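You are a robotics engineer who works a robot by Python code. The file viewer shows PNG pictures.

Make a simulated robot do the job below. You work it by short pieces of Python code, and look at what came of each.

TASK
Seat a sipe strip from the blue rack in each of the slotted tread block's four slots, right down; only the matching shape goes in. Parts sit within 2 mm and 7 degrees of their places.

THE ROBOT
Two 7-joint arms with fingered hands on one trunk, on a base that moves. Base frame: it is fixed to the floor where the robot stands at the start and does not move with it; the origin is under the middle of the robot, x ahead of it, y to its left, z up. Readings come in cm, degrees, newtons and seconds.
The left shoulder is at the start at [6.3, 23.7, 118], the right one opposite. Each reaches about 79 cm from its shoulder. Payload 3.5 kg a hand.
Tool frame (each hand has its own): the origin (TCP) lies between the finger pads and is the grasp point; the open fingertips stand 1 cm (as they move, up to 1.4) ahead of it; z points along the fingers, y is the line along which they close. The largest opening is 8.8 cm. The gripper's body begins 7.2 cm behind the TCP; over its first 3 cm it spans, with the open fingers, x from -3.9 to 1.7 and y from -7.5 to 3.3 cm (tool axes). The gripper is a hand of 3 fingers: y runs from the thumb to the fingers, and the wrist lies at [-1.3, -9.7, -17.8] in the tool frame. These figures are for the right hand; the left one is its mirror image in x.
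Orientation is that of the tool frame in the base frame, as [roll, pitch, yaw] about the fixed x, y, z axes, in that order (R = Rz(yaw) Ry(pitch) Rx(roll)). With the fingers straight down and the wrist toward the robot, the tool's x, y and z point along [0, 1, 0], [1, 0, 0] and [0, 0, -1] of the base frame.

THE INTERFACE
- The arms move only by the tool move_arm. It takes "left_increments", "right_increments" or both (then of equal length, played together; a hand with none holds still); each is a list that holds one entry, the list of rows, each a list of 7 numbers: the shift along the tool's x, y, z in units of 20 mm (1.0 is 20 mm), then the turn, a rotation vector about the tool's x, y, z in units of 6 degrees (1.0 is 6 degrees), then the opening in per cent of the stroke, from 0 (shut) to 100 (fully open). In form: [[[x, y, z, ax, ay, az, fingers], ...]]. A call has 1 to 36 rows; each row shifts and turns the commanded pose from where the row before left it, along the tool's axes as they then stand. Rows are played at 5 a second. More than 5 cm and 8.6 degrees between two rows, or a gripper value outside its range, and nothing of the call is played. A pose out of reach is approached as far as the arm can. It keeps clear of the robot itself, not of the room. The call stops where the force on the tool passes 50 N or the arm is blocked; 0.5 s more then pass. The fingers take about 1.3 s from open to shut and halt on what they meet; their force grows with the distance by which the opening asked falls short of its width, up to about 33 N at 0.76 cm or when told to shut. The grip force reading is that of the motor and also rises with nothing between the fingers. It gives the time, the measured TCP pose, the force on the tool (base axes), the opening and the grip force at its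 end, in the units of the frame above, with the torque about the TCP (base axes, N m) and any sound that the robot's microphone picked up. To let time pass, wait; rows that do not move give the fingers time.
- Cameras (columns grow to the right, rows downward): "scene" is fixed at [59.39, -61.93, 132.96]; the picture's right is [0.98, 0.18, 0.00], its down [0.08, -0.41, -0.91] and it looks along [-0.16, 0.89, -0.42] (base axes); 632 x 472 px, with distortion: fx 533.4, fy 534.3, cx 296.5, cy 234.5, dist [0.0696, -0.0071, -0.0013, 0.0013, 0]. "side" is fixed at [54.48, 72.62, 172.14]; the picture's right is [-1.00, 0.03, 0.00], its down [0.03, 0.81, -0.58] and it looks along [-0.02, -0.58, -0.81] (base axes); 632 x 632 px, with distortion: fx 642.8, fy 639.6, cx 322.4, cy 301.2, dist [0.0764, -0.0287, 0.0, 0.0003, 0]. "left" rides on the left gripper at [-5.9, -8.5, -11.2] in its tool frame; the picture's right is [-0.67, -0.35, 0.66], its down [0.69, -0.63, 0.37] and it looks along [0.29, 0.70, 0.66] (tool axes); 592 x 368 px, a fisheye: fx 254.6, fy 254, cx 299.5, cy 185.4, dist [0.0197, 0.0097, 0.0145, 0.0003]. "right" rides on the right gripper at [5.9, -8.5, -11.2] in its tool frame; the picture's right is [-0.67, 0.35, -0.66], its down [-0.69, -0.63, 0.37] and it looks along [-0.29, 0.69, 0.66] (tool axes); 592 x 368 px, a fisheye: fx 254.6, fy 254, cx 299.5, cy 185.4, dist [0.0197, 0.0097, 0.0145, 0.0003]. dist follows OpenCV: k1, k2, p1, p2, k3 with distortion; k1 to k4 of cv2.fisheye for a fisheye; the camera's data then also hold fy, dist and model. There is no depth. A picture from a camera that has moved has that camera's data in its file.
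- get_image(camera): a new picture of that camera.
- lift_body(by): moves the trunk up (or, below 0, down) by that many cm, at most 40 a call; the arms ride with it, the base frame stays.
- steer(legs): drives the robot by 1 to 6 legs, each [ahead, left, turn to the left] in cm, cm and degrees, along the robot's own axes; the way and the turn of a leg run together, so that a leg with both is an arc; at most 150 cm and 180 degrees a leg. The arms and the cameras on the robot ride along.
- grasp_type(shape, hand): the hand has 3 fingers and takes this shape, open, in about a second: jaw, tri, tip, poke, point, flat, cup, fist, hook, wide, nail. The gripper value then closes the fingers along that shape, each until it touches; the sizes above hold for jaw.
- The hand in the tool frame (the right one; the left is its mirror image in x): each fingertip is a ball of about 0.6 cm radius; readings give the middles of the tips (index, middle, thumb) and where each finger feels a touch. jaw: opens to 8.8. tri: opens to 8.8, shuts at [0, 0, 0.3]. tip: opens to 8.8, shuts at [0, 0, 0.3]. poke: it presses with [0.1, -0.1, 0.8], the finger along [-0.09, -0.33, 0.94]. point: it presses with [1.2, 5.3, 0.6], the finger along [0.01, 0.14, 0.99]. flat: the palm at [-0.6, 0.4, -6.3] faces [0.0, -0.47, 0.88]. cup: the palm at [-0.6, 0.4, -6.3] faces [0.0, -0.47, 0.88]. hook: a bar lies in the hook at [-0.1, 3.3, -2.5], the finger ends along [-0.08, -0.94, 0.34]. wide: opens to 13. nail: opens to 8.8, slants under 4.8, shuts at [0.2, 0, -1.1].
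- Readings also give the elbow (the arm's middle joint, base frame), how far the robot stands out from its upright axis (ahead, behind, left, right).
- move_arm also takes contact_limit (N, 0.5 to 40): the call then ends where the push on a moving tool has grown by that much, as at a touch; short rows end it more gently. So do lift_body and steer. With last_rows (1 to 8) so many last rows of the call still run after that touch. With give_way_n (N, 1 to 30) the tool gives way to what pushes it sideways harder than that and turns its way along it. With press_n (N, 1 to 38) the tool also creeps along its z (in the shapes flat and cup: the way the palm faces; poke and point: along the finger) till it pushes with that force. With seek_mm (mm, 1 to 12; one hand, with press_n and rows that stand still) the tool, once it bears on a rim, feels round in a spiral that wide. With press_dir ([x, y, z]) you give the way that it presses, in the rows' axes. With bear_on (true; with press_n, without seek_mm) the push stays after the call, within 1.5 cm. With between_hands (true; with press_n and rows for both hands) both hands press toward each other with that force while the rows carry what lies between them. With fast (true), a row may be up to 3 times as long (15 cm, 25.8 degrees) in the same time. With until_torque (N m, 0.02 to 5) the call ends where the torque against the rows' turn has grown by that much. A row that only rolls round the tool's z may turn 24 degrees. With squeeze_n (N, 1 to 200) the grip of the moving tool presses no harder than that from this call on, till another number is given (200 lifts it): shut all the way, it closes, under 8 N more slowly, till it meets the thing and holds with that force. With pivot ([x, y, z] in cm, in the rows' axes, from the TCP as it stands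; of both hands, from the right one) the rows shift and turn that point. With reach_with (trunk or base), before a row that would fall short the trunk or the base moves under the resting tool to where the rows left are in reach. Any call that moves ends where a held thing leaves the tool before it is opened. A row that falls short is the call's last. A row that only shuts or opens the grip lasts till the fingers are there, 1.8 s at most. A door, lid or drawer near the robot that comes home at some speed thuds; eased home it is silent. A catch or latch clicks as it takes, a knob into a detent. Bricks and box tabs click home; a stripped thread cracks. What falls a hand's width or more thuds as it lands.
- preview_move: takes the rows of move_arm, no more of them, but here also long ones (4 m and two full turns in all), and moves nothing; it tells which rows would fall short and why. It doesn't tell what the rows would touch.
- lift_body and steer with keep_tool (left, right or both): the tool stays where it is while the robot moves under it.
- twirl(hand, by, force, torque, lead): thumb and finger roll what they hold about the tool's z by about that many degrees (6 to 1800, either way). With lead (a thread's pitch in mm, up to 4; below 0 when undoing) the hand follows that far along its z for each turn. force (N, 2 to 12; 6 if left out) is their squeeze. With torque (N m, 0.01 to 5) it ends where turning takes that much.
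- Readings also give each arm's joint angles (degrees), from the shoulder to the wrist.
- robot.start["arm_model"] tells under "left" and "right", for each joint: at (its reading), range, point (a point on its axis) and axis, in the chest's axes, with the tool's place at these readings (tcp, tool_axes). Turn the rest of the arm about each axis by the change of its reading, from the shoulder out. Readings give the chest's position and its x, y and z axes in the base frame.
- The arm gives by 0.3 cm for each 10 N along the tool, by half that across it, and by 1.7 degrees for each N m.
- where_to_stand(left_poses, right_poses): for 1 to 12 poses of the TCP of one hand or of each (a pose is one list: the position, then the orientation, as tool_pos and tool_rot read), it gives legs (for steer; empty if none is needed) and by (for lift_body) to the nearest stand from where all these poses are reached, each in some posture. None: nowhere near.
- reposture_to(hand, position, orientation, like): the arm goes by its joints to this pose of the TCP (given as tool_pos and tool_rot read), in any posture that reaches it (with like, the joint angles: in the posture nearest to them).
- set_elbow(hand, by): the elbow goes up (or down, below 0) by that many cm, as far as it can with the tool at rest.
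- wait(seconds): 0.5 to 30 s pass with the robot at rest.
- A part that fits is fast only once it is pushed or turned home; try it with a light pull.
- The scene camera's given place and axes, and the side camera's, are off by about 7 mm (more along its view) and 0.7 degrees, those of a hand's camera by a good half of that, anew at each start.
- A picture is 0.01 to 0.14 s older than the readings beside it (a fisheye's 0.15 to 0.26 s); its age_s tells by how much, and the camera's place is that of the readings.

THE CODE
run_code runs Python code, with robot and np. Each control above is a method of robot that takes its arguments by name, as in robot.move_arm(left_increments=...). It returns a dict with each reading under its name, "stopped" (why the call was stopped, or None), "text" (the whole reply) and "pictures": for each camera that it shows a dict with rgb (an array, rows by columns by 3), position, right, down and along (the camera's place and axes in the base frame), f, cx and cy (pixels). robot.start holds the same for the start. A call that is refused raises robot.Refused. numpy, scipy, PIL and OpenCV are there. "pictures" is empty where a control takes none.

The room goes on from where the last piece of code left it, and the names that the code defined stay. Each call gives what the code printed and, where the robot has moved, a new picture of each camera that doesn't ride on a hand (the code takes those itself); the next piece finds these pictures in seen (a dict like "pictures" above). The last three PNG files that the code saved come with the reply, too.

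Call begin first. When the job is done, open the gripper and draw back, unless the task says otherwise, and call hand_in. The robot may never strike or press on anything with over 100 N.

Request:
begin()

```text
The code runs in /workdir/runs/start0.
clock: 0.0
left_tool_pos: [48.17, 28.93, 112.89]
left_tool_rot: [-179.9, 0.2, 90.1]
left_wrist_force: [0.2, -0.5, -0.3]
left_ft_torque: [0.0, -0.01, 0.0]
left_grip_width: 8.75
left_grasp_force: 0.0
left_shape: jaw
left_fingertips: [[-0.51, 4.92, 0.29], [0.9, 5.04, 0.33], [0.01, -4.98, 0.12]]
left_joint angles: [66.5, 83.7, -33.0, 118.4, 107.8, -102.0, 82.4]
left_elbow: [19.89, 50.2, 121.59]
right_tool_pos: [49.33, -17.63, 110.87]
right_tool_rot: [180.0, 0.1, 90.0]
right_wrist_force: [0.3, 0.5, 0.0]
right_ft_torque: [-0.01, 0.01, -0.01]
right_grip_width: 8.75
right_grasp_force: 0.0
right_shape: jaw
right_fingertips: [[0.53, 4.94, 0.19], [-0.86, 5.05, 0.33], [0.01, -5.02, 0.11]]
right_joint angles: [103.1, 73.8, -76.8, 119.8, -132.2, 90.3, -133.7]
right_elbow: [25.8, -44.31, 128.69]
trunk travel left (down, up): [-25.0, 20.5]
robot x, y, heading: [-0.03, 0.05, 0.1]
stands out: [55.7, 23.0, 57.3, 51.0]
chest position: [0.7, -0.01, 117.45]
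chest axes: [[0.9934, 0.0, -0.1145], [0.0, 1.0, -0.0004], [0.1145, 0.0004, 0.9934]]
at 0 s; pictures: scene, side
```

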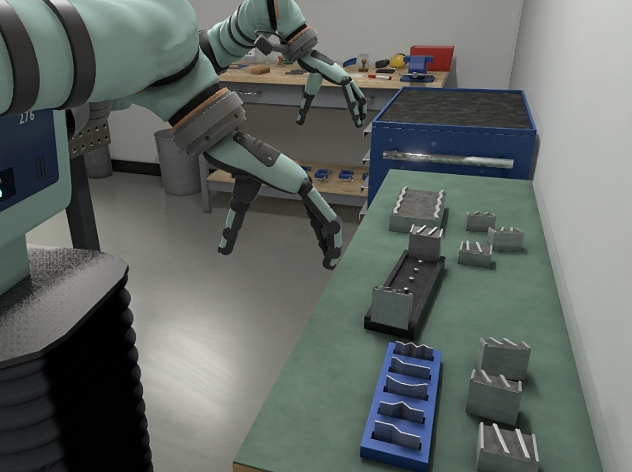

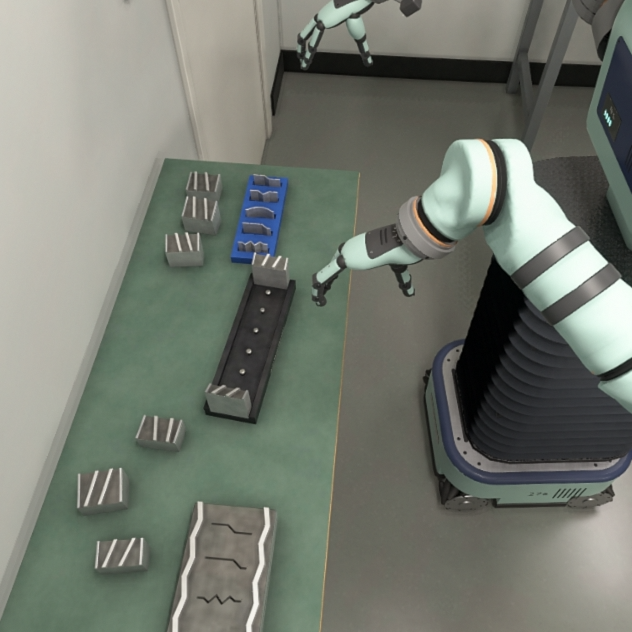

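```python
import json, cv2
from PIL import Image
print(robot.start.keys())
print(robot.start['arm_model'])
print({k:{kk:(vv if kk!='rgb' else vv.shape) for kk,vv in v.items()} for k,v in robot.start['pictures'].items()})
def save(img,name,s=1,box=None):
    im=img
    if box is not None: im=im[box[1]:box[3],box[0]:box[2]]
    im=cv2.resize(np.ascontiguousarray(im),None,fx=s,fy=s,interpolation=cv2.INTER_CUBIC)
    Image.fromarray(im).save(name)
P=robot.start['pictures']
save(P['scene']['rgb'],'a.png',4,(340,170,580,472))
save(P['side']['rgb'],'b.png',5,(160,480,300,632))
save(P['side']['rgb'],'c.png',7,(200,160,310,290))
```

```text
dict_keys(['stopped', 'text', 'clock', 'left_tool_pos', 'left_tool_rot', 'left_wrist_force', 'left_ft_torque', 'left_grip_width', 'left_grasp_force', 'left_shape', 'left_fingertips', 'left_joint angles', 'left_elbow', 'right_tool_pos', 'right_tool_rot', 'right_wrist_force', 'right_ft_torque', 'right_grip_width', 'right_grasp_force', 'right_shape', 'right_fingertips', 'right_joint angles', 'right_elbow', 'trunk travel left (down, up)', 'robot x, y, heading', 'stands out', 'chest position', 'chest axes', 'pictures', 'arm_model'])
{'left': {'at': [66.51, 83.66, -32.98, 118.39, 107.79, -102.01, 82.4], 'range': [[-66.0, 170.0], [-23.0, 147.0], [-147.0, 147.0], [2.0, 144.0], [-164.0, 164.0], [-164.0, 164.0], [-172.0, 172.0]], 'point': [[3.66, 17.25, 0.1], [5.48, 23.64, 1.25], [8.78, 31.98, 2.34], [18.78, 50.34, 6.27], [25.56, 45.13, 10.6], [35.71, 30.16, 17.74], [39.51, 30.17, 13.76]], 'axis': [[0.0009, -0.9552, -0.2959], [0.3962, -0.2714, 0.8772], [-0.3657, -0.9229, -0.1204], [0.4908, -0.0814, -0.8675], [-0.5218, 0.7698, -0.3675], [-0.9661, -0.1154, -0.2309], [-0.6905, -0.0005, 0.7233]], 'slides': [False, False, False, False, False, False, False],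 'tcp': [47.4, 28.9, 1.21], 'tool_axes': [[-0.0009, 1.0, -0.0002], [0.9932, 0.0009, 0.1162], [0.1162, -0.0001, -0.9932]]}, 'right': {'at': [103.11, 73.77, -76.83, 119.8, -132.25, 90.32, -133.74], 'range': [[-66.0, 170.0], [-23.0, 147.0], [-147.0, 147.0], [2.0, 144.0], [-164.0, 164.0], [-164.0, 164.0], [-172.0, 172.0]], 'point': [[3.66, -17.35, 0.09], [5.59, -23.37, 2.42], [10.43, -30.24, 5.74], [23.85, -44.44, 14.15], [29.69, -36.97, 15.58], [36.98, -18.95, 15.94], [40.78, -18.95, 11.96]], 'axis': [[-0.0008, -0.9555, 0.2951], [0.2294, -0.2874, -0.9299], [0.5354, -0.7606, 0.3672], [-0.4087, 0.1472, 0.9007], [0.3753, 0.9267, 0.0189], [-0.1076, 0.5995, -0.7931], [0.6901, 0.0007, -0.7238]], 'slides': [False, False, False, False, False, False, False], 'tcp': [48.66, -17.67, -0.6], 'tool_axes': [[0.0, 1.0, 0.001], [0.9933, -0.0001, 0.1155], [0.1155, 0.001, -0.9933]]}}
{'scene': {'position': array([ 59.39, -61.93, 132.96]), 'right': array([0.9838, 0.1794, 0.    ]), 'down': array([ 0.0751, -0.4118, -0.9082]), 'along': array([-0.1629,  0.8935, -0.4186]), 'f': 533.4, 'cx': 296.5, 'cy': 234.5, 'fy': 534.3, 'dist': array([ 0.0696, -0.0071, -0.0013,  0.0013,  0.    ]), 'model': 'radial', 'age_s': 0.083, 'rgb': (472, 632, 3)}, 'right': {'position': array([ 40.89, -11.55, 121.89]), 'right': array([ 0.3512, -0.6684,  0.6556]), 'down': array([-0.6293, -0.687 , -0.3633]), 'along': array([ 0.6933, -0.2849, -0.662 ]), 'f': 254.6, 'cx': 299.5, 'cy': 185.4, 'fy': 254.0, 'dist': array([0.0197, 0.0097, 0.0145, 0.0003]), 'model': 'fisheye', 'age_s': 0.214, 'rgb': (368, 592, 3)}, 'left': {'position': array([ 39.82,  23.11, 124.1 ]), 'right': array([-0.3477, -0.6712, -0.6547]), 'down': array([-0.6305,  0.6841, -0.3665]), 'along': array([ 0.6939,  0.2854, -0.6611]), 'f': 254.6, 'cx': 299.5, 'cy': 185.4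, 'fy': 254.0, 'dist': array([0.0197, 0.0097, 0.0145, 0.0003]), 'model': 'fisheye', 'age_s': 0.199, 'rgb': (368, 592, 3)}, 'side': {'position': array([ 54.48,  72.62, 172.14]), 'right': array([-0.9994,  0.0342,  0.    ]), 'down': array([ 0.0278,  0.812 , -0.5829]), 'along': array([-0.02  , -0.5826, -0.8125]), 'f': 642.8, 'cx': 322.4, 'cy': 301.2, 'fy': 639.6, 'dist': array([ 0.0764, -0.0287,  0.    ,  0.0003,  0.    ]), 'model': 'radial', 'age_s': 0.086, 'rgb': (632, 632, 3)}}
at 0 s; pictures: a.png, b.png, c.png
```

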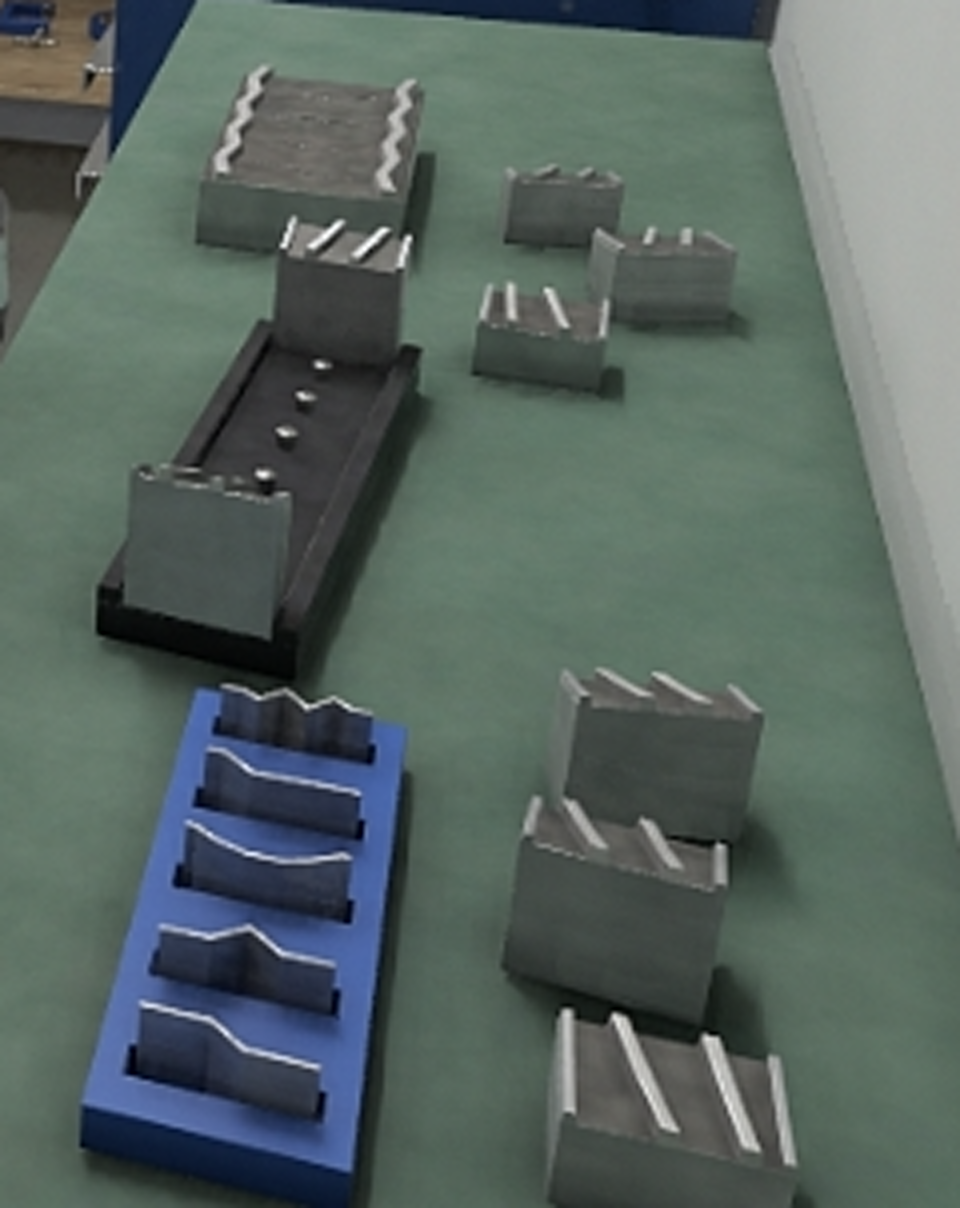

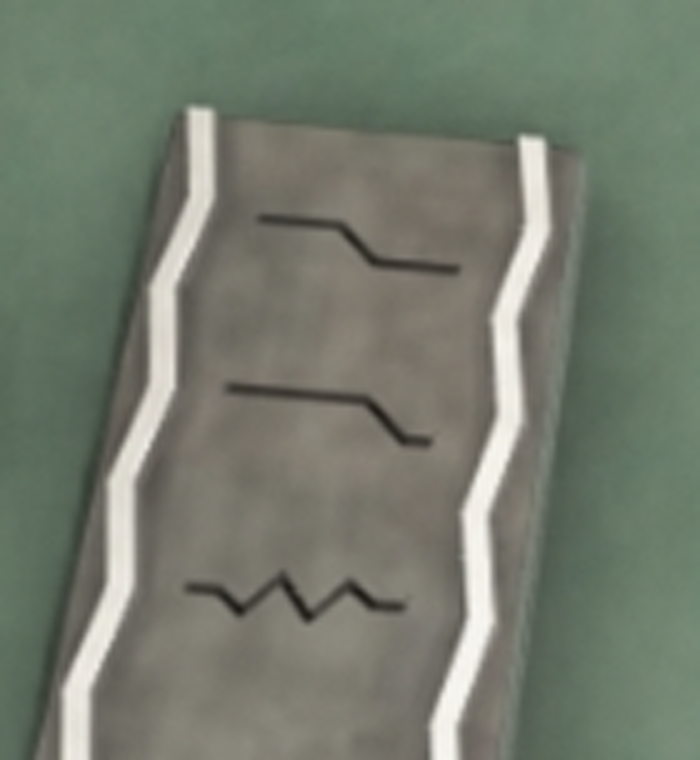

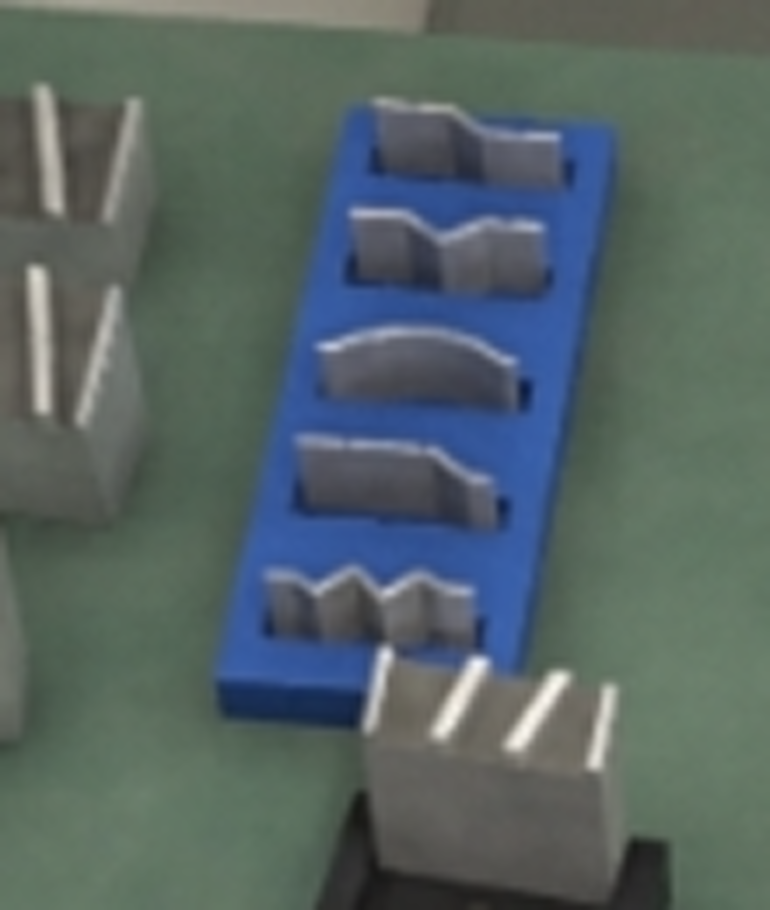

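```python
from scipy.spatial.transform import Rotation as Rot
from scipy.optimize import least_squares
def Kof(c): return np.array([[c['f'],0,c['cx']],[0,c['fy'],c['cy']],[0,0,1.]])
def Rof(c):
    M=np.array([c['right'],c['down'],c['along']],float).T
    u,s,vt=np.linalg.svd(M); return u@vt
def ray(c,uv):
    p=np.array(uv,float).reshape(-1,1,2)
    if c['model']=='fisheye': n=cv2.fisheye.undistortPoints(p,Kof(c),np.array(c['dist'],float).reshape(4,1))
    else: n=cv2.undistortPoints(p,Kof(c),np.array(c['dist'],float))
    n=n.reshape(-1,2); d=np.c_[n,np.ones(len(n))]@Rof(c).T
    d/=np.linalg.norm(d,axis=1)[:,None]
    return d[0] if np.ndim(uv)==1 else d
def proj(c,X):
    X=np.array(X,float); one=X.ndim==1
    Y=(X.reshape(-1,3)-c['position'])@Rof(c)
    if c['model']=='fisheye':
        r=np.hypot(Y[:,0],Y[:,1]); th=np.arctan2(r,Y[:,2]); k=c['dist']
        td=th*(1+k[0]*th**2+k[1]*th**4+k[2]*th**6+k[3]*th**8)
        s=td/np.maximum(r,1e-9); uv=np.c_[c['f']*Y[:,0]*s+c['cx'],c['fy']*Y[:,1]*s+c['cy']]
    else:
        x=Y[:,0]/Y[:,2];y=Y[:,1]/Y[:,2];k1,k2,p1,p2,k3=c['dist'];r2=x*x+y*y
        q=1+k1*r2+k2*r2*r2+k3*r2**3
        uv=np.c_[c['f']*(x*q+2*p1*x*y+p2*(r2+2*x*x))+c['cx'],c['fy']*(y*q+p1*(r2+2*y*y)+2*p2*x*y)+c['cy']]
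    return uv[0] if one else uv
def onz(c,uv,z):
    d=ray(c,uv); t=(z-c['position'][2])/d[...,2]
    return c['position']+d*np.asarray(t)[...,None]
def tri(obs):
    A=np.zeros((3,3));b=np.zeros(3)
    for c,uv in obs:
        d=ray(c,uv);M=np.eye(3)-np.outer(d,d);A+=M;b+=M@c['position']
    X=np.linalg.solve(A,b)
    return X,[np.round(proj(c,X)-np.array(uv),1) for c,uv in obs]
sc,sd=P['scene'],P['side']
A=lambda x,y:(340+x/4,170+y/4)
B=lambda x,y:(160+x/5,480+y/5)
C=lambda x,y:(200+x/7,160+y/7)
np.set_printoptions(precision=2,suppress=True,linewidth=150)
print('rack corners')
for a,c in [((83,1105),(615,125)),((355,1172),(347,103)),((405,728),(218,680))]:
    print(tri([(sc,A(*a)),(sd,C(*c))]))
print('strip ends')
for a,c in [((141,1003),(560,135)),((320,1068),(376,102)),((222,686),(472,592)),((372,714),(267,572))]:
    print(tri([(sc,A(*a)),(sd,C(*c))]))
print('block')
for a,b in [((200,180),(585,152)),((408,195),(180,113)),((224,168),(532,138)),((387,188),(200,108))]:
    print(tri([(sc,A(*a)),(sd,B(*b))]))
print(tri([(sc,(233,463)),(sd,(359,172))]))
save(P['left']['rgb'],'a.png',2);save(P['right']['rgb'],'b.png',2)
```

```text
rack corners
(array([ 58.16, -17.32,  87.06]), [array([-2.3, -0.3]), array([-1.3,  0.1])])
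(array([ 65.36, -18.32,  87.17]), [array([-2.3, -0.1]), array([-1.3, -0.1])])
(array([67.95,  1.61, 86.92]), [array([-1.9,  0. ]), array([-1.5, -0.1])])
strip ends
(array([ 59.54, -15.12,  88.84]), [array([-2.3, -0.2]), array([-1.4,  0. ])])
(array([ 64.38, -16.57,  88.82]), [array([-2.2, -0.1]), array([-1.3, -0.1])])
(array([61.63,  0.47, 88.63]), [array([-1.8, -0.1]), array([-1.4, -0. ])])
(array([66.61, -0.29, 88.71]), [array([-1.7,  0. ]), array([-1.3, -0.1])])
block
(array([59.76, 45.84, 88.72]), [array([-1.7, -0. ]), array([-2.8,  0.1])])
(array([70.26, 44.53, 89.13]), [array([-2.3,  0.2]), array([-3.7, -0.2])])
(array([61.01, 45.7 , 89.56]), [array([-1.4,  0. ]), array([-2.4,  0.1])])
(array([69.44, 44.56, 89.48]), [array([-1. ,  0.1]), array([-1.6, -0.1])])
(array([ 44.43, -20.37,  85.2 ]), [array([-2.1, -0.5]), array([-1.2,  0.3])])
at 0 s; pictures: a.png, b.png
```

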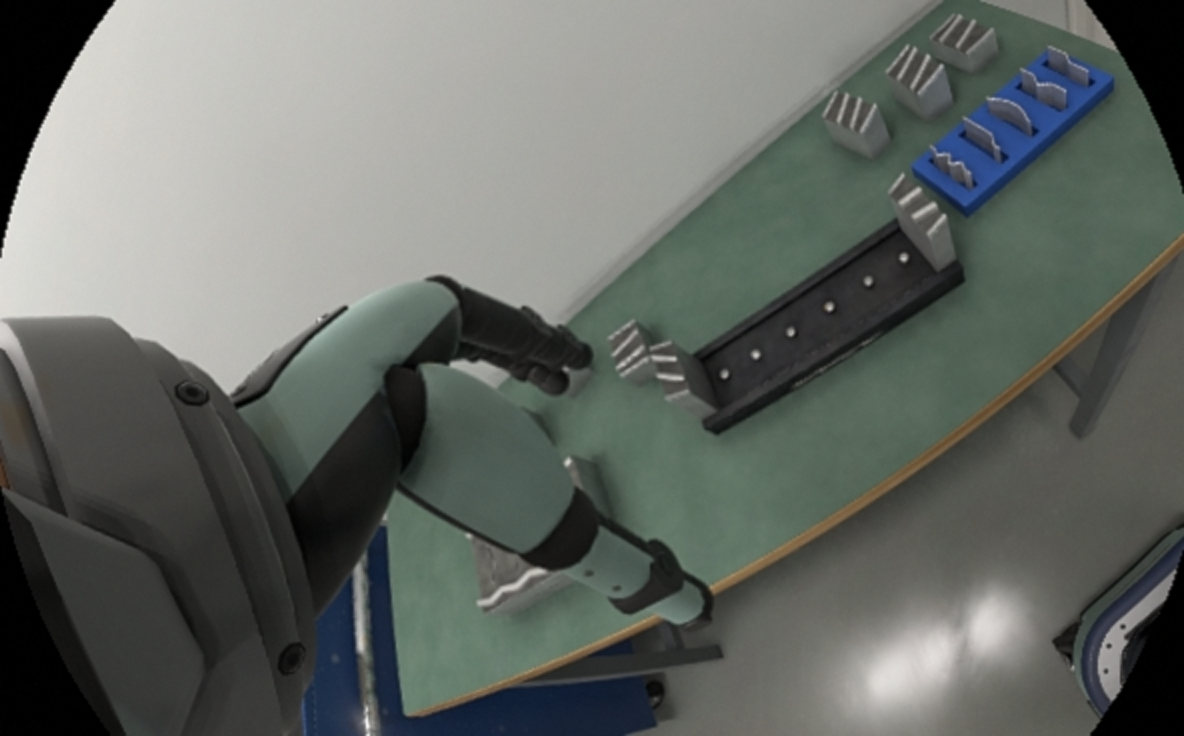

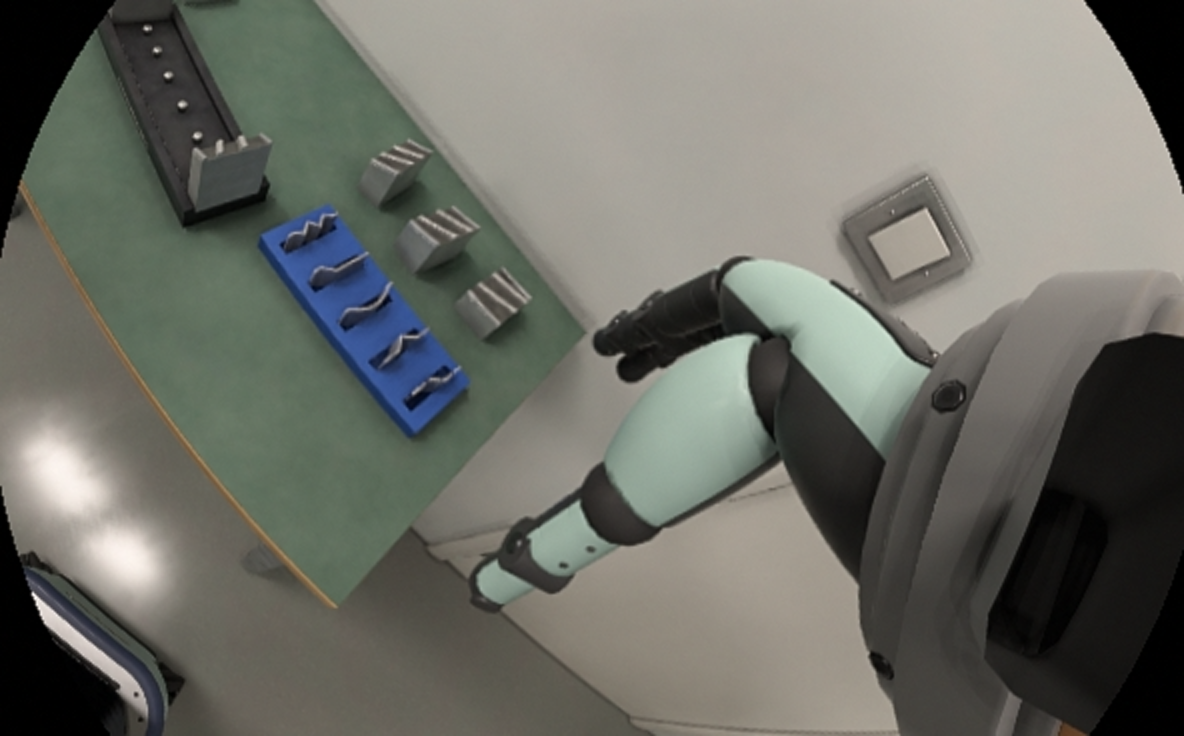

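```python
S=dict(robot.start)
def upd(r):
    for k,v in r.items():
        if k!='pictures': S[k]=v
    return r
def RM(rpy): return Rot.from_euler('xyz',rpy,degrees=True).as_matrix()
def pose(h): return np.array(S[h+'_tool_pos'],float),RM(S[h+'_tool_rot'])
def Rdown(yaw): return RM([180,0,yaw])
G={'left':100,'right':100}
def rows_to(p0,R0,p1,R1,g,step=2.5,astep=6,n=None):
    rv=Rot.from_matrix(R0.T@R1).as_rotvec()
    if n is None: n=int(max(1,np.ceil(np.linalg.norm(p1-p0)/step),np.ceil(np.degrees(np.linalg.norm(rv))/astep)))
    rows=[];R=R0.copy();dR=Rot.from_rotvec(rv/n).as_matrix()
    for i in range(n):
        d=R.T@((p1-p0)/n)
        rows.append([*(d/2),*(np.degrees(rv/n)/6),g]);R=R@dR
    return [[float(x) for x in r] for r in rows]
def st(h): print(h,'pos',S[h+'_tool_pos'],'rot',S[h+'_tool_rot'],'F',S[h+'_wrist_force'],'T',S[h+'_ft_torque'],'w',S[h+'_grip_width'],'gf',S[h+'_grasp_force'],'stop',S['stopped'])
def go(h,p,R=None,g=None,step=2.5,astep=6,quiet=False,**kw):
    p0,R0=pose(h)
    if R is None: R=R0
    if g is not None: G[h]=g
    rows=rows_to(p0,R0,np.array(p,float),R,G[h],step,astep)
    for i in range(0,len(rows),36):
        r=upd(robot.move_arm(**{h+'_increments':[rows[i:i+36]]},**kw))
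        if r['stopped']: break
    if not quiet: st(h)
    return r
def prev(h,wps):
    p0,R0=pose(h);rows=[]
    for p,R in wps:
        rows+=rows_to(p0,R0,np.array(p,float),R,G[h],8,15);p0,R0=np.array(p,float),R
    print(robot.preview_move(**{h+'_increments':[rows]})['text'])
for h,yaw in [('left',-9),('left',171),('right',171),('right',-9)]:
    ps=[[62,-16,88.5,180,0,yaw],[64,0,88.5,180,0,yaw],[65,48,90,180,0,yaw],[66,61,90,180,0,yaw],[65,55,100,180,0,yaw]]
    for nm,q in [('all',ps),('rack',ps[:2]),('block',ps[2:])]:
        r=robot.where_to_stand(**{h+'_poses':q}); print(h,yaw,nm,r['text'])
prev('left',[([64,50,102],Rdown(-9))])
```

```text
left -9 all legs: [[37.5, 15.0, 0.0], [0.0, 0.0, -15.0]]
by: 0.0
left -9 rack legs: [[15.0, -7.5, 0.0]]
by: -10.0
left -9 block legs: [[30.0, 15.0, 0.0]]
by: 0.0
left 171 all legs: [[22.5, -7.5, 0.0]]
by: -10.0
left 171 rack legs: [[15.0, -22.5, 0.0]]
by: 0.0
left 171 block legs: [[15.0, 0.0, 0.0]]
by: -10.0
right 171 all legs: [[30.0, 37.5, 0.0]]
by: -10.0
right 171 rack legs: [[15.0, 0.0, 0.0]]
by: 0.0
right 171 block legs: [[30.0, 37.5, 0.0]]
by: -10.0
right -9 all legs: [[37.5, 52.5, 0.0]]
by: -10.0
right -9 rack legs: [[15.0, 7.5, 0.0]]
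by: -10.0
right -9 block legs: [[30.0, 60.0, 0.0]]
by: 0.0
left hand would fall short: row 5, 6, 7 (row 5: the arm is stretched; short by 0.4 cm and 1.0 degrees; no clear posture reaches the last pose from here; it does with the base 20.0 cm ahead and 0.0 to the left; with reach_with the robot looks for a place from which the rows are in reach)
left fingertips at the last pose, as now bent (base frame): [[62.7, 45.3, 102.0], [64.1, 44.9, 101.9], [64.8, 55.0, 102.2]]
at 0 s; pictures: scene, side
```

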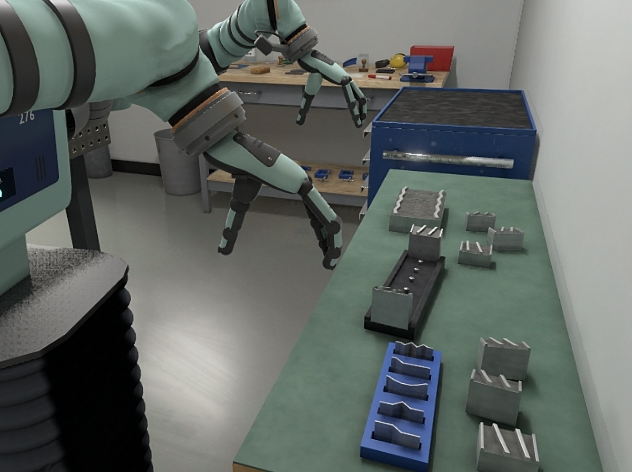

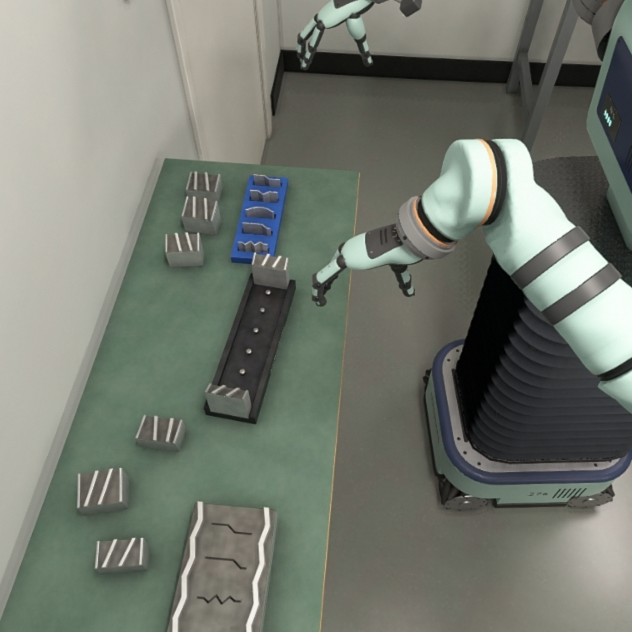

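```python
for uv in [(359,172),(321,630),(163,158),(2,630)]: print(uv,onz(sd,uv,85.2))
for uv in [(388,169),(532,180),(233,463)]: print(uv,onz(sc,uv,85.2))
for uv in [(428,400),(440,480),(435,355)]: print(uv,onz(sd,uv,20),onz(sd,uv,30))
print(tri([(sc,(128,266)),(sd,(495,255))]))
save(sd['rgb'],'a.png',3,(380,130,632,530))
for h,yaw in [('left',-9),('left',171),('right',171)]:
  for pitch in [0]:
    for ps in ([[62,-16,88.5,180,0,yaw],[62,-16,100,180,0,yaw]],[[64,0,88.5,180,0,yaw],[64,0,100,180,0,yaw]],[[65,48,90,180,0,yaw],[65,48,100,180,0,yaw]],[[66,61,90,180,0,yaw],[66,61,100,180,0,yaw]]):
        r=robot.where_to_stand(**{h+'_poses':ps}); print(h,yaw,ps[0][:2],r['text'].replace('\n',' '))
```

```text
(359, 172) [ 44.19 -20.45  85.2 ]
(321, 630) [54.19 59.08 85.2 ]
(163, 158) [ 82.45 -25.57  85.2 ]
(2, 630) [92.12 57.35 85.2 ]
(388, 169) [58.77 89.3  85.2 ]
(532, 180) [96.9  85.74 85.2 ]
(233, 463) [ 44.68 -20.39  85.2 ]
(428, 400) [24.26 -3.61 20.  ] [26.24  1.4  30.  ]
(440, 480) [24.25 17.77 20.  ] [26.23 21.37 30.  ]
(435, 355) [ 20.54 -17.19  20.  ] [ 22.77 -11.29  30.  ]
(array([22.41,  6.11, 92.65]), [array([13.7,  5.8]), array([12.7, -6.8])])
left -9 [62, -16] legs: [[15.0, -7.5, 0.0]] by: -10.0
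left -9 [64, 0] legs: [[15.0, -7.5, 0.0]] by: 0.0
left -9 [65, 48] legs: [[22.5, 15.0, 0.0]] by: 0.0
left -9 [66, 61] legs: [[30.0, 15.0, 0.0]] by: 0.0
left 171 [62, -16] legs: [[22.5, -15.0, 0.0]] by: 0.0
left 171 [64, 0] legs: [[15.0, -15.0, 0.0]] by: 0.0
left 171 [65, 48] legs: [[15.0, 0.0, 0.0]] by: 0.0
left 171 [66, 61] legs: [[15.0, 7.5, 0.0]] by: 0.0
right 171 [62, -16] legs: [[7.5, 0.0, 0.0]] by: -10.0
right 171 [64, 0] legs: [[15.0, 0.0, 0.0]] by: 0.0
right 171 [65, 48] legs: [[30.0, 30.0, 0.0]] by: 0.0
right 171 [66, 61] legs: [[30.0, 37.5, 0.0]] by: -10.0
at 0 s; pictures: scene, side, a.png
```

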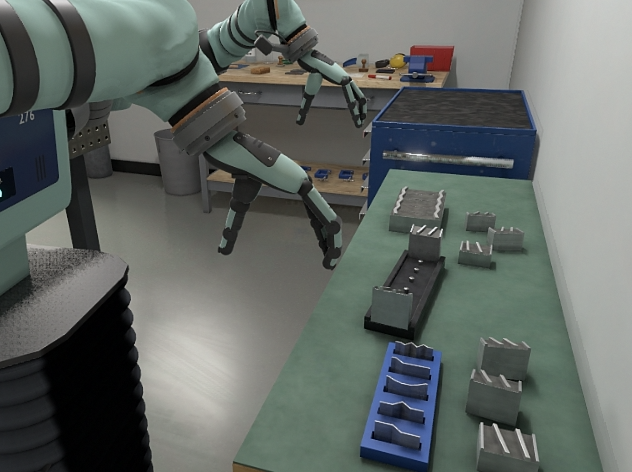

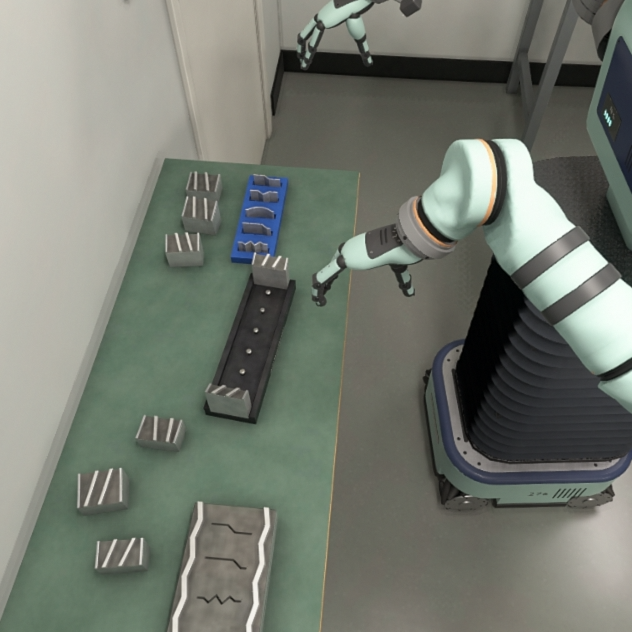

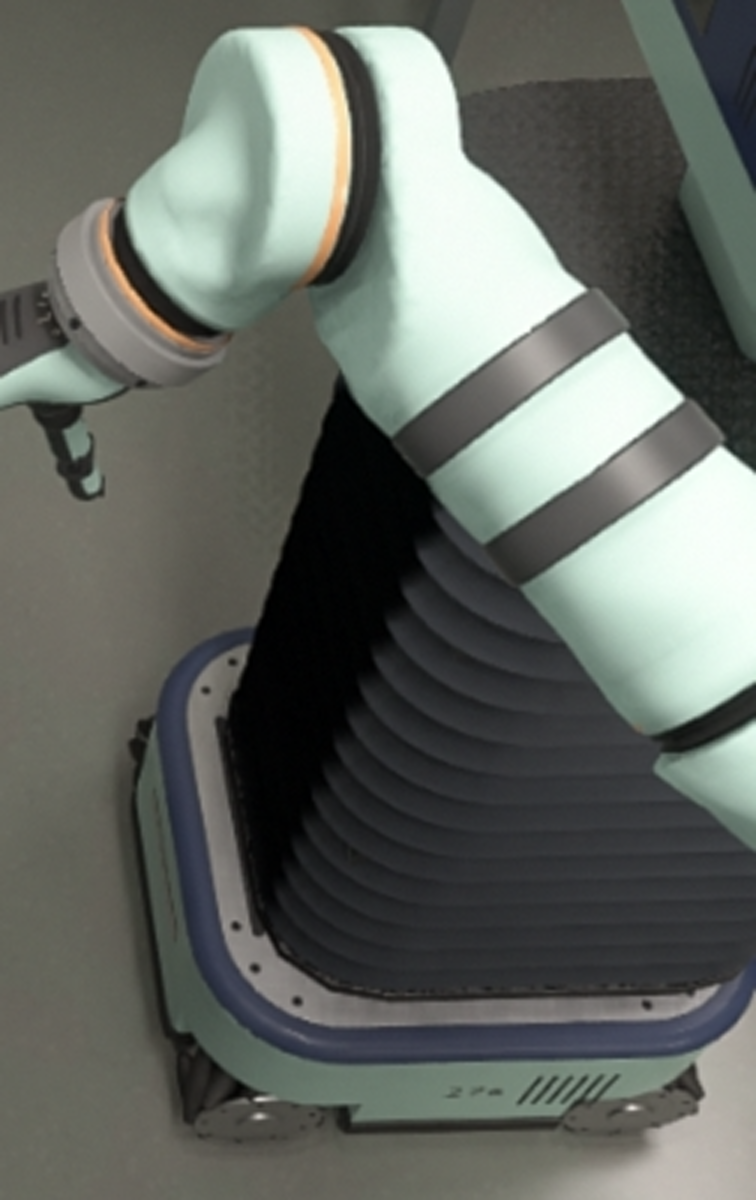

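```python
print(onz(sd,(285,72),0),onz(sd,(500,90),0))
r=upd(robot.steer(legs=[[10,30,0],[0,0,-7],[10,0,0]])); print(r['text'])
prev('left',[([65,50,102],Rdown(-9))])
```

```text
[  62.39 -175.51    0.  ] [ -28.91 -159.1     0.  ]
clock: 4.1
left_tool_pos: [71.11, 51.59, 112.83]
left_tool_rot: [-179.8, 0.2, 83.4]
left_wrist_force: [0.1, 0.6, -0.5]
left_ft_torque: [0.01, -0.01, 0.02]
left_grip_width: 8.75
left_grasp_force: 0.0
left_shape: jaw
left_fingertips: [[-0.51, 4.92, 0.29], [0.9, 5.04, 0.33], [0.01, -4.98, 0.12]]
left_joint angles: [66.5, 83.9, -32.9, 118.6, 108.0, -102.0, 82.5]
left_elbow: [45.27, 76.12, 121.5]
right_tool_pos: [66.75, 5.28, 110.93]
right_tool_rot: [-179.8, 0.0, 83.3]
right_wrist_force: [0.4, 0.1, -0.7]
right_ft_torque: [0.0, 0.0, 0.0]
right_grip_width: 8.76
right_grasp_force: 0.1
right_shape: jaw
right_fingertips: [[0.53, 4.94, 0.19], [-0.86, 5.05, 0.33], [0.01, -5.02, 0.11]]
right_joint angles: [103.1, 73.9, -76.8, 120.0, -132.2, 90.4, -133.7]
right_elbow: [40.39, -18.51, 128.75]
trunk travel left (down, up): [-25.0, 20.5]
robot x, y, heading: [19.25, 28.35, -6.9]
stands out: [55.7, 26.5, 57.3, 51.1]
chest position: [20.67, 28.33, 117.29]
chest axes: [[0.9866, -0.1149, -0.1155], [0.1156, 0.9933, -0.0005], [0.1148, -0.0129, 0.9933]]
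every row is in reach
left fingertips at the last pose, as now bent (base frame): [[63.6, 45.3, 102.0], [65.0, 45.0, 101.9], [65.6, 55.0, 102.1]]
at 4 s; pictures: scene, side
```

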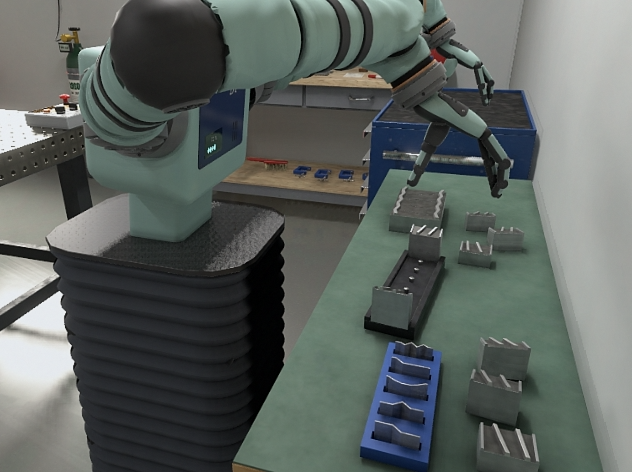

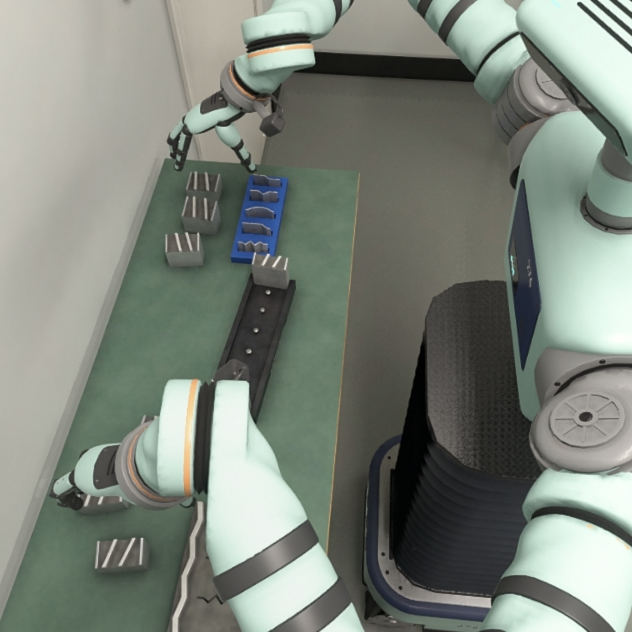

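```python
def pic(cam):
    r=robot.get_image(camera=cam)
    c=dict(r['pictures'][cam])
    for k in r:
        if k not in('pictures','stopped','text'): S[k]=r[k]
    for h in ('left','right'):
        c[h+'_p'],c[h+'_R']=pose(h)
    c['cam']=cam
    return c
go('left',[66,50,108],Rdown(-7))
go('left',[68,48,100],Rdown(-7))
c=pic('left'); print({k:v for k,v in c.items() if k!='rgb'}); print(S['left_joint angles'],S['left_elbow'])
save(c['rgb'],'a.png',2.5)
V=[c]
```

```text
left pos [65.95, 50.08, 108.34] rot [179.9, -0.1, -6.8] F [0.2, -0.1, 0.6] T [0.0, 0.02, 0.03] w 8.75 gf 0.1 stop None
left pos [68.06, 47.84, 99.73] rot [-179.6, 0.2, -7.3] F [-0.3, 0.4, 0.3] T [-0.02, 0.03, -0.01] w 8.75 gf 0.1 stop None
{'position': array([ 63.52,  56.94, 111.02]), 'right': array([-0.62,  0.43, -0.65]), 'down': array([ 0.76,  0.54, -0.36]), 'along': array([ 0.2 , -0.72, -0.67]), 'f': 254.6, 'cx': 299.5, 'cy': 185.4, 'fy': 254.0, 'dist': array([0.02, 0.01, 0.01, 0.  ]), 'model': 'fisheye', 'age_s': 0.219, 'left_p': array([68.06, 47.84, 99.73]), 'left_R': array([[ 0.99, -0.13, -0.  ],
       [-0.13, -0.99,  0.01],
       [-0.  , -0.01, -1.  ]]), 'right_p': array([ 66.73,   5.27, 110.94]), 'right_R': array([[ 0.11,  0.99, -0.  ],
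       [ 0.99, -0.11,  0.  ],
       [ 0.  , -0.  , -1.  ]]), 'cam': 'left'}
[46.0, 61.7, -21.1, 99.8, 137.6, -107.5, -17.0] [47.63, 72.87, 108.36]
at 10 s; pictures: scene, side, a.png
```

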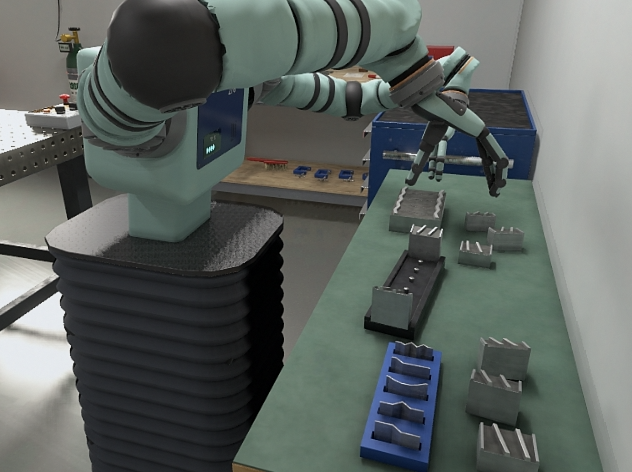

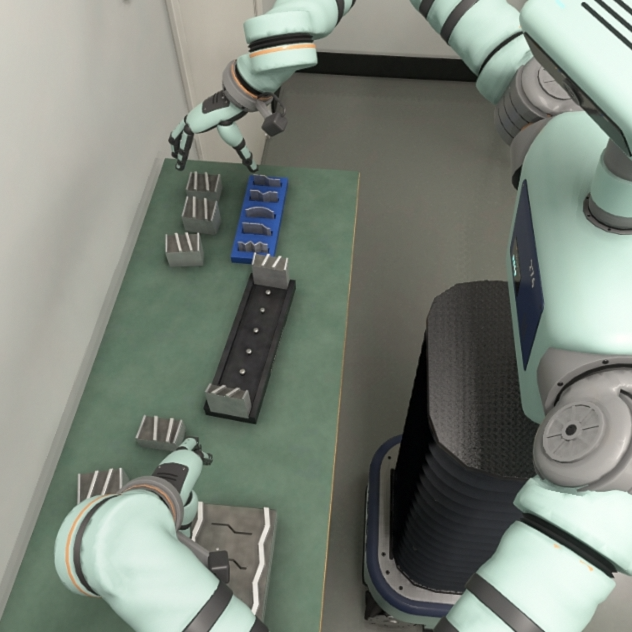

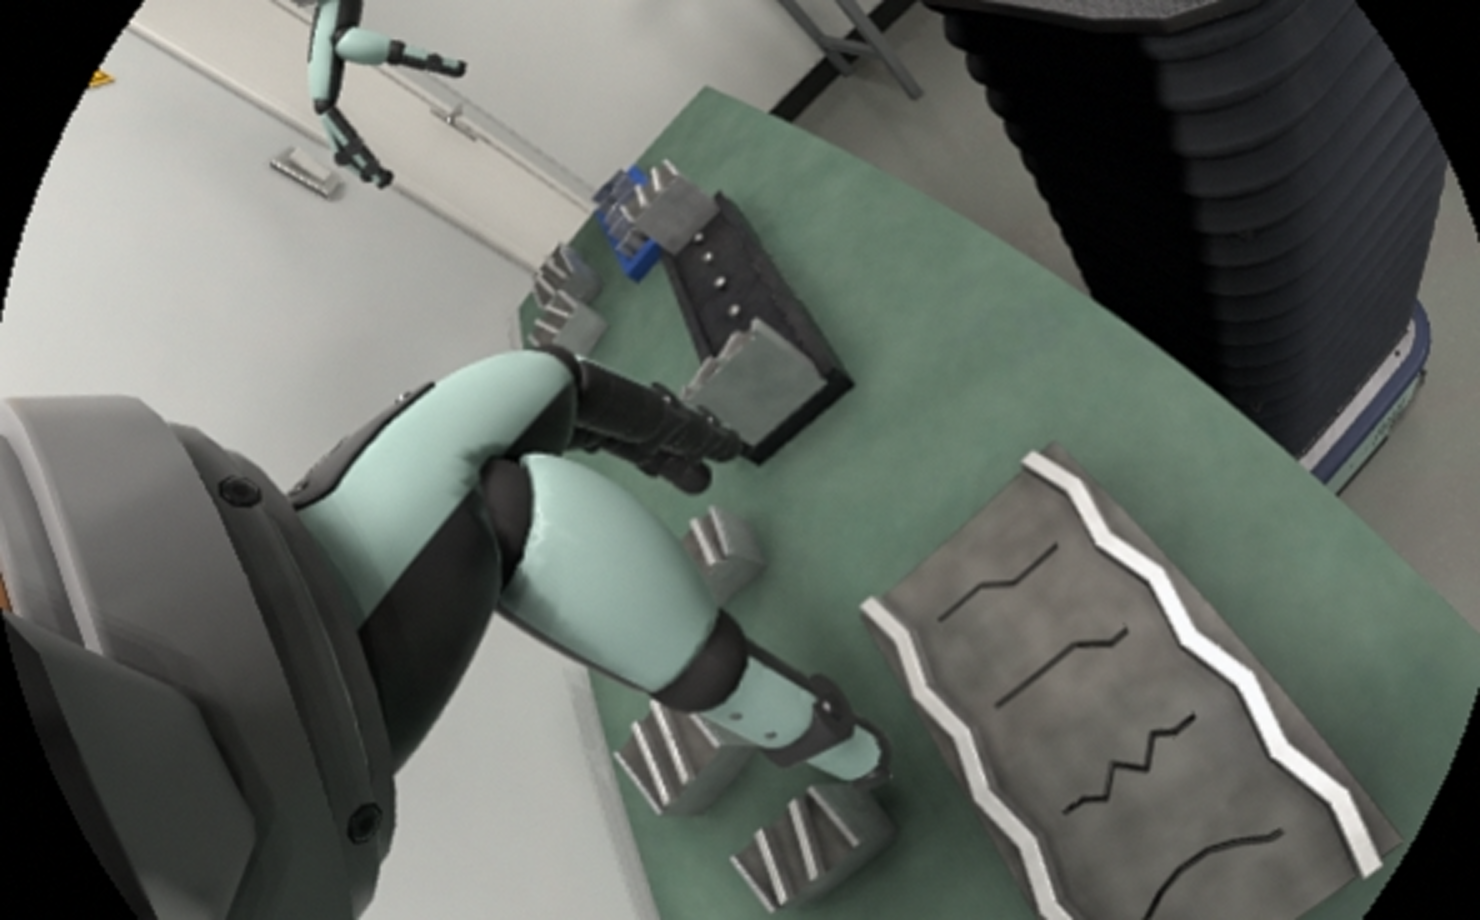

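```python
def ortho(c,x0,x1,y0,y1,z,ppc=40):
    xs=np.arange(x0,x1,1/ppc);ys=np.arange(y1,y0,-1/ppc)
    X,Y=np.meshgrid(xs,ys);uv=proj(c,np.c_[X.ravel(),Y.ravel(),np.full(X.size,z)]).astype(np.float32)
    return cv2.remap(np.ascontiguousarray(c['rgb']),uv[:,0].reshape(X.shape),uv[:,1].reshape(X.shape),cv2.INTER_CUBIC)
wps=[([68,55,100],-7),([68,60,96],-7),([66,55,94],-7),([66,50,94],-7),([70,52,94],-7),([70,56,96],25),([68,60,97],55),([69,61,97],85),([70,50,97],-30),([66,60,102],-7)]
prev('left',[(p,Rdown(y)) for p,y in wps])
```

```text
every row is in reach
left fingertips at the last pose, as now bent (base frame): [[64.8, 55.3, 101.9], [66.1, 55.1, 101.8], [66.4, 65.1, 102.0]]
at 10 s; pictures: scene, side
```

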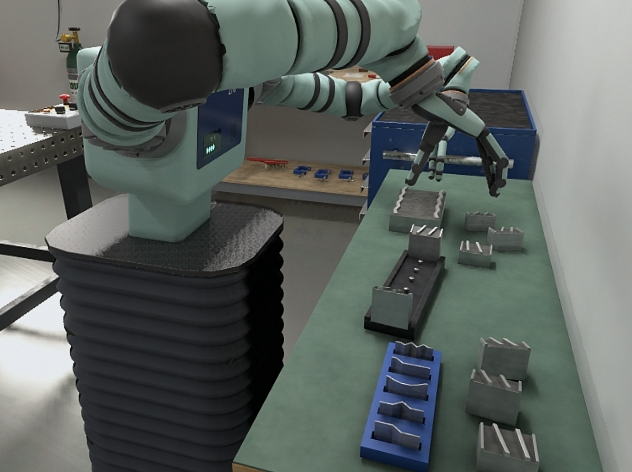

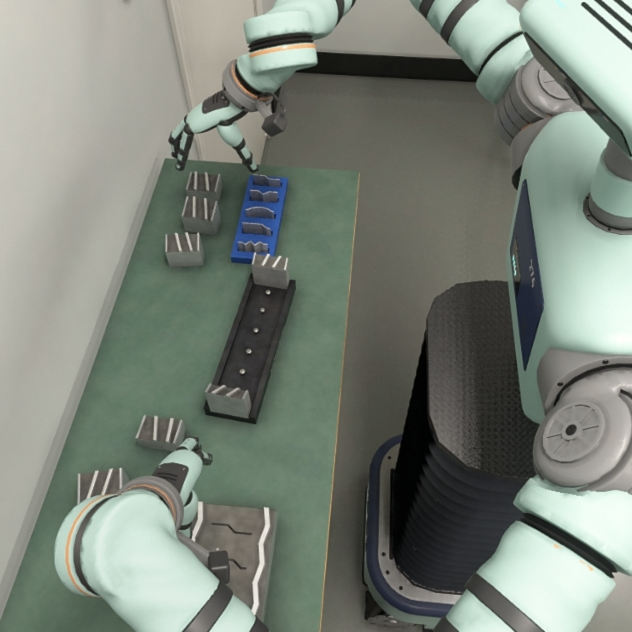

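```python
for p,y in wps:
    r=go('left',p,Rdown(y),quiet=True)
    if r['stopped']: print('STOP',r['text']);break
    upd(robot.wait(seconds=0.6))
    c=pic('left');V.append(c);st('left')
def mosaic(ims,nc):
    h=max(i.shape[0] for i in ims);w=max(i.shape[1] for i in ims)
    nr=(len(ims)+nc-1)//nc;M=np.zeros((nr*h,nc*w,3),np.uint8)
    for k,i in enumerate(ims): M[k//nc*h:k//nc*h+i.shape[0],k%nc*w:k%nc*w+i.shape[1]]=i
    return M
save(mosaic([c['rgb'] for c in V],3),'a.png')
save(mosaic([ortho(c,58,74,43,67,88.8,22) for c in V],4),'b.png')
```

```text
left pos [67.81, 55.11, 99.94] rot [179.6, -0.2, -6.8] F [-1.0, 0.3, 0.0] T [0.0, -0.01, -0.03] w 8.75 gf 0.1 stop None
left pos [67.99, 60.27, 96.35] rot [-179.9, 0.0, -6.7] F [0.4, 0.1, -0.2] T [-0.02, -0.01, 0.01] w 8.75 gf 0.1 stop None
left pos [65.87, 55.17, 93.64] rot [179.9, 0.0, -7.3] F [0.6, -0.2, -0.1] T [-0.02, -0.02, 0.01] w 8.75 gf 0.0 stop None
left pos [66.39, 49.83, 94.27] rot [-179.8, 0.1, -7.3] F [-0.1, 0.3, 0.3] T [-0.01, 0.03, 0.02] w 8.75 gf 0.1 stop None
left pos [69.78, 51.89, 94.12] rot [-179.9, 0.1, -6.9] F [1.0, 1.0, 0.5] T [0.0, 0.04, 0.02] w 8.75 gf 0.0 stop None
left pos [69.82, 55.96, 95.84] rot [179.6, 0.0, 25.1] F [0.0, -0.6, -0.6] T [0.01, 0.02, 0.01] w 8.75 gf 0.1 stop None
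left pos [68.12, 60.11, 97.06] rot [-179.9, 0.0, 54.9] F [-1.2, 0.1, 0.3] T [-0.03, -0.01, 0.0] w 8.75 gf 0.0 stop None
left pos [69.1, 60.88, 97.01] rot [179.9, 0.0, 84.8] F [1.4, 0.5, -0.1] T [0.02, -0.01, 0.0] w 8.75 gf 0.1 stop None
left pos [70.05, 49.86, 96.79] rot [-180.0, -0.1, -29.5] F [-0.6, 0.1, -0.1] T [0.02, 0.04, 0.02] w 8.75 gf 0.1 stop None
left pos [66.01, 60.06, 102.05] rot [-179.9, 0.1, -7.1] F [0.0, 0.2, -0.1] T [0.01, -0.02, 0.01] w 8.75 gf 0.0 stop None
at 31 s; pictures: scene, side, a.png, b.png
```

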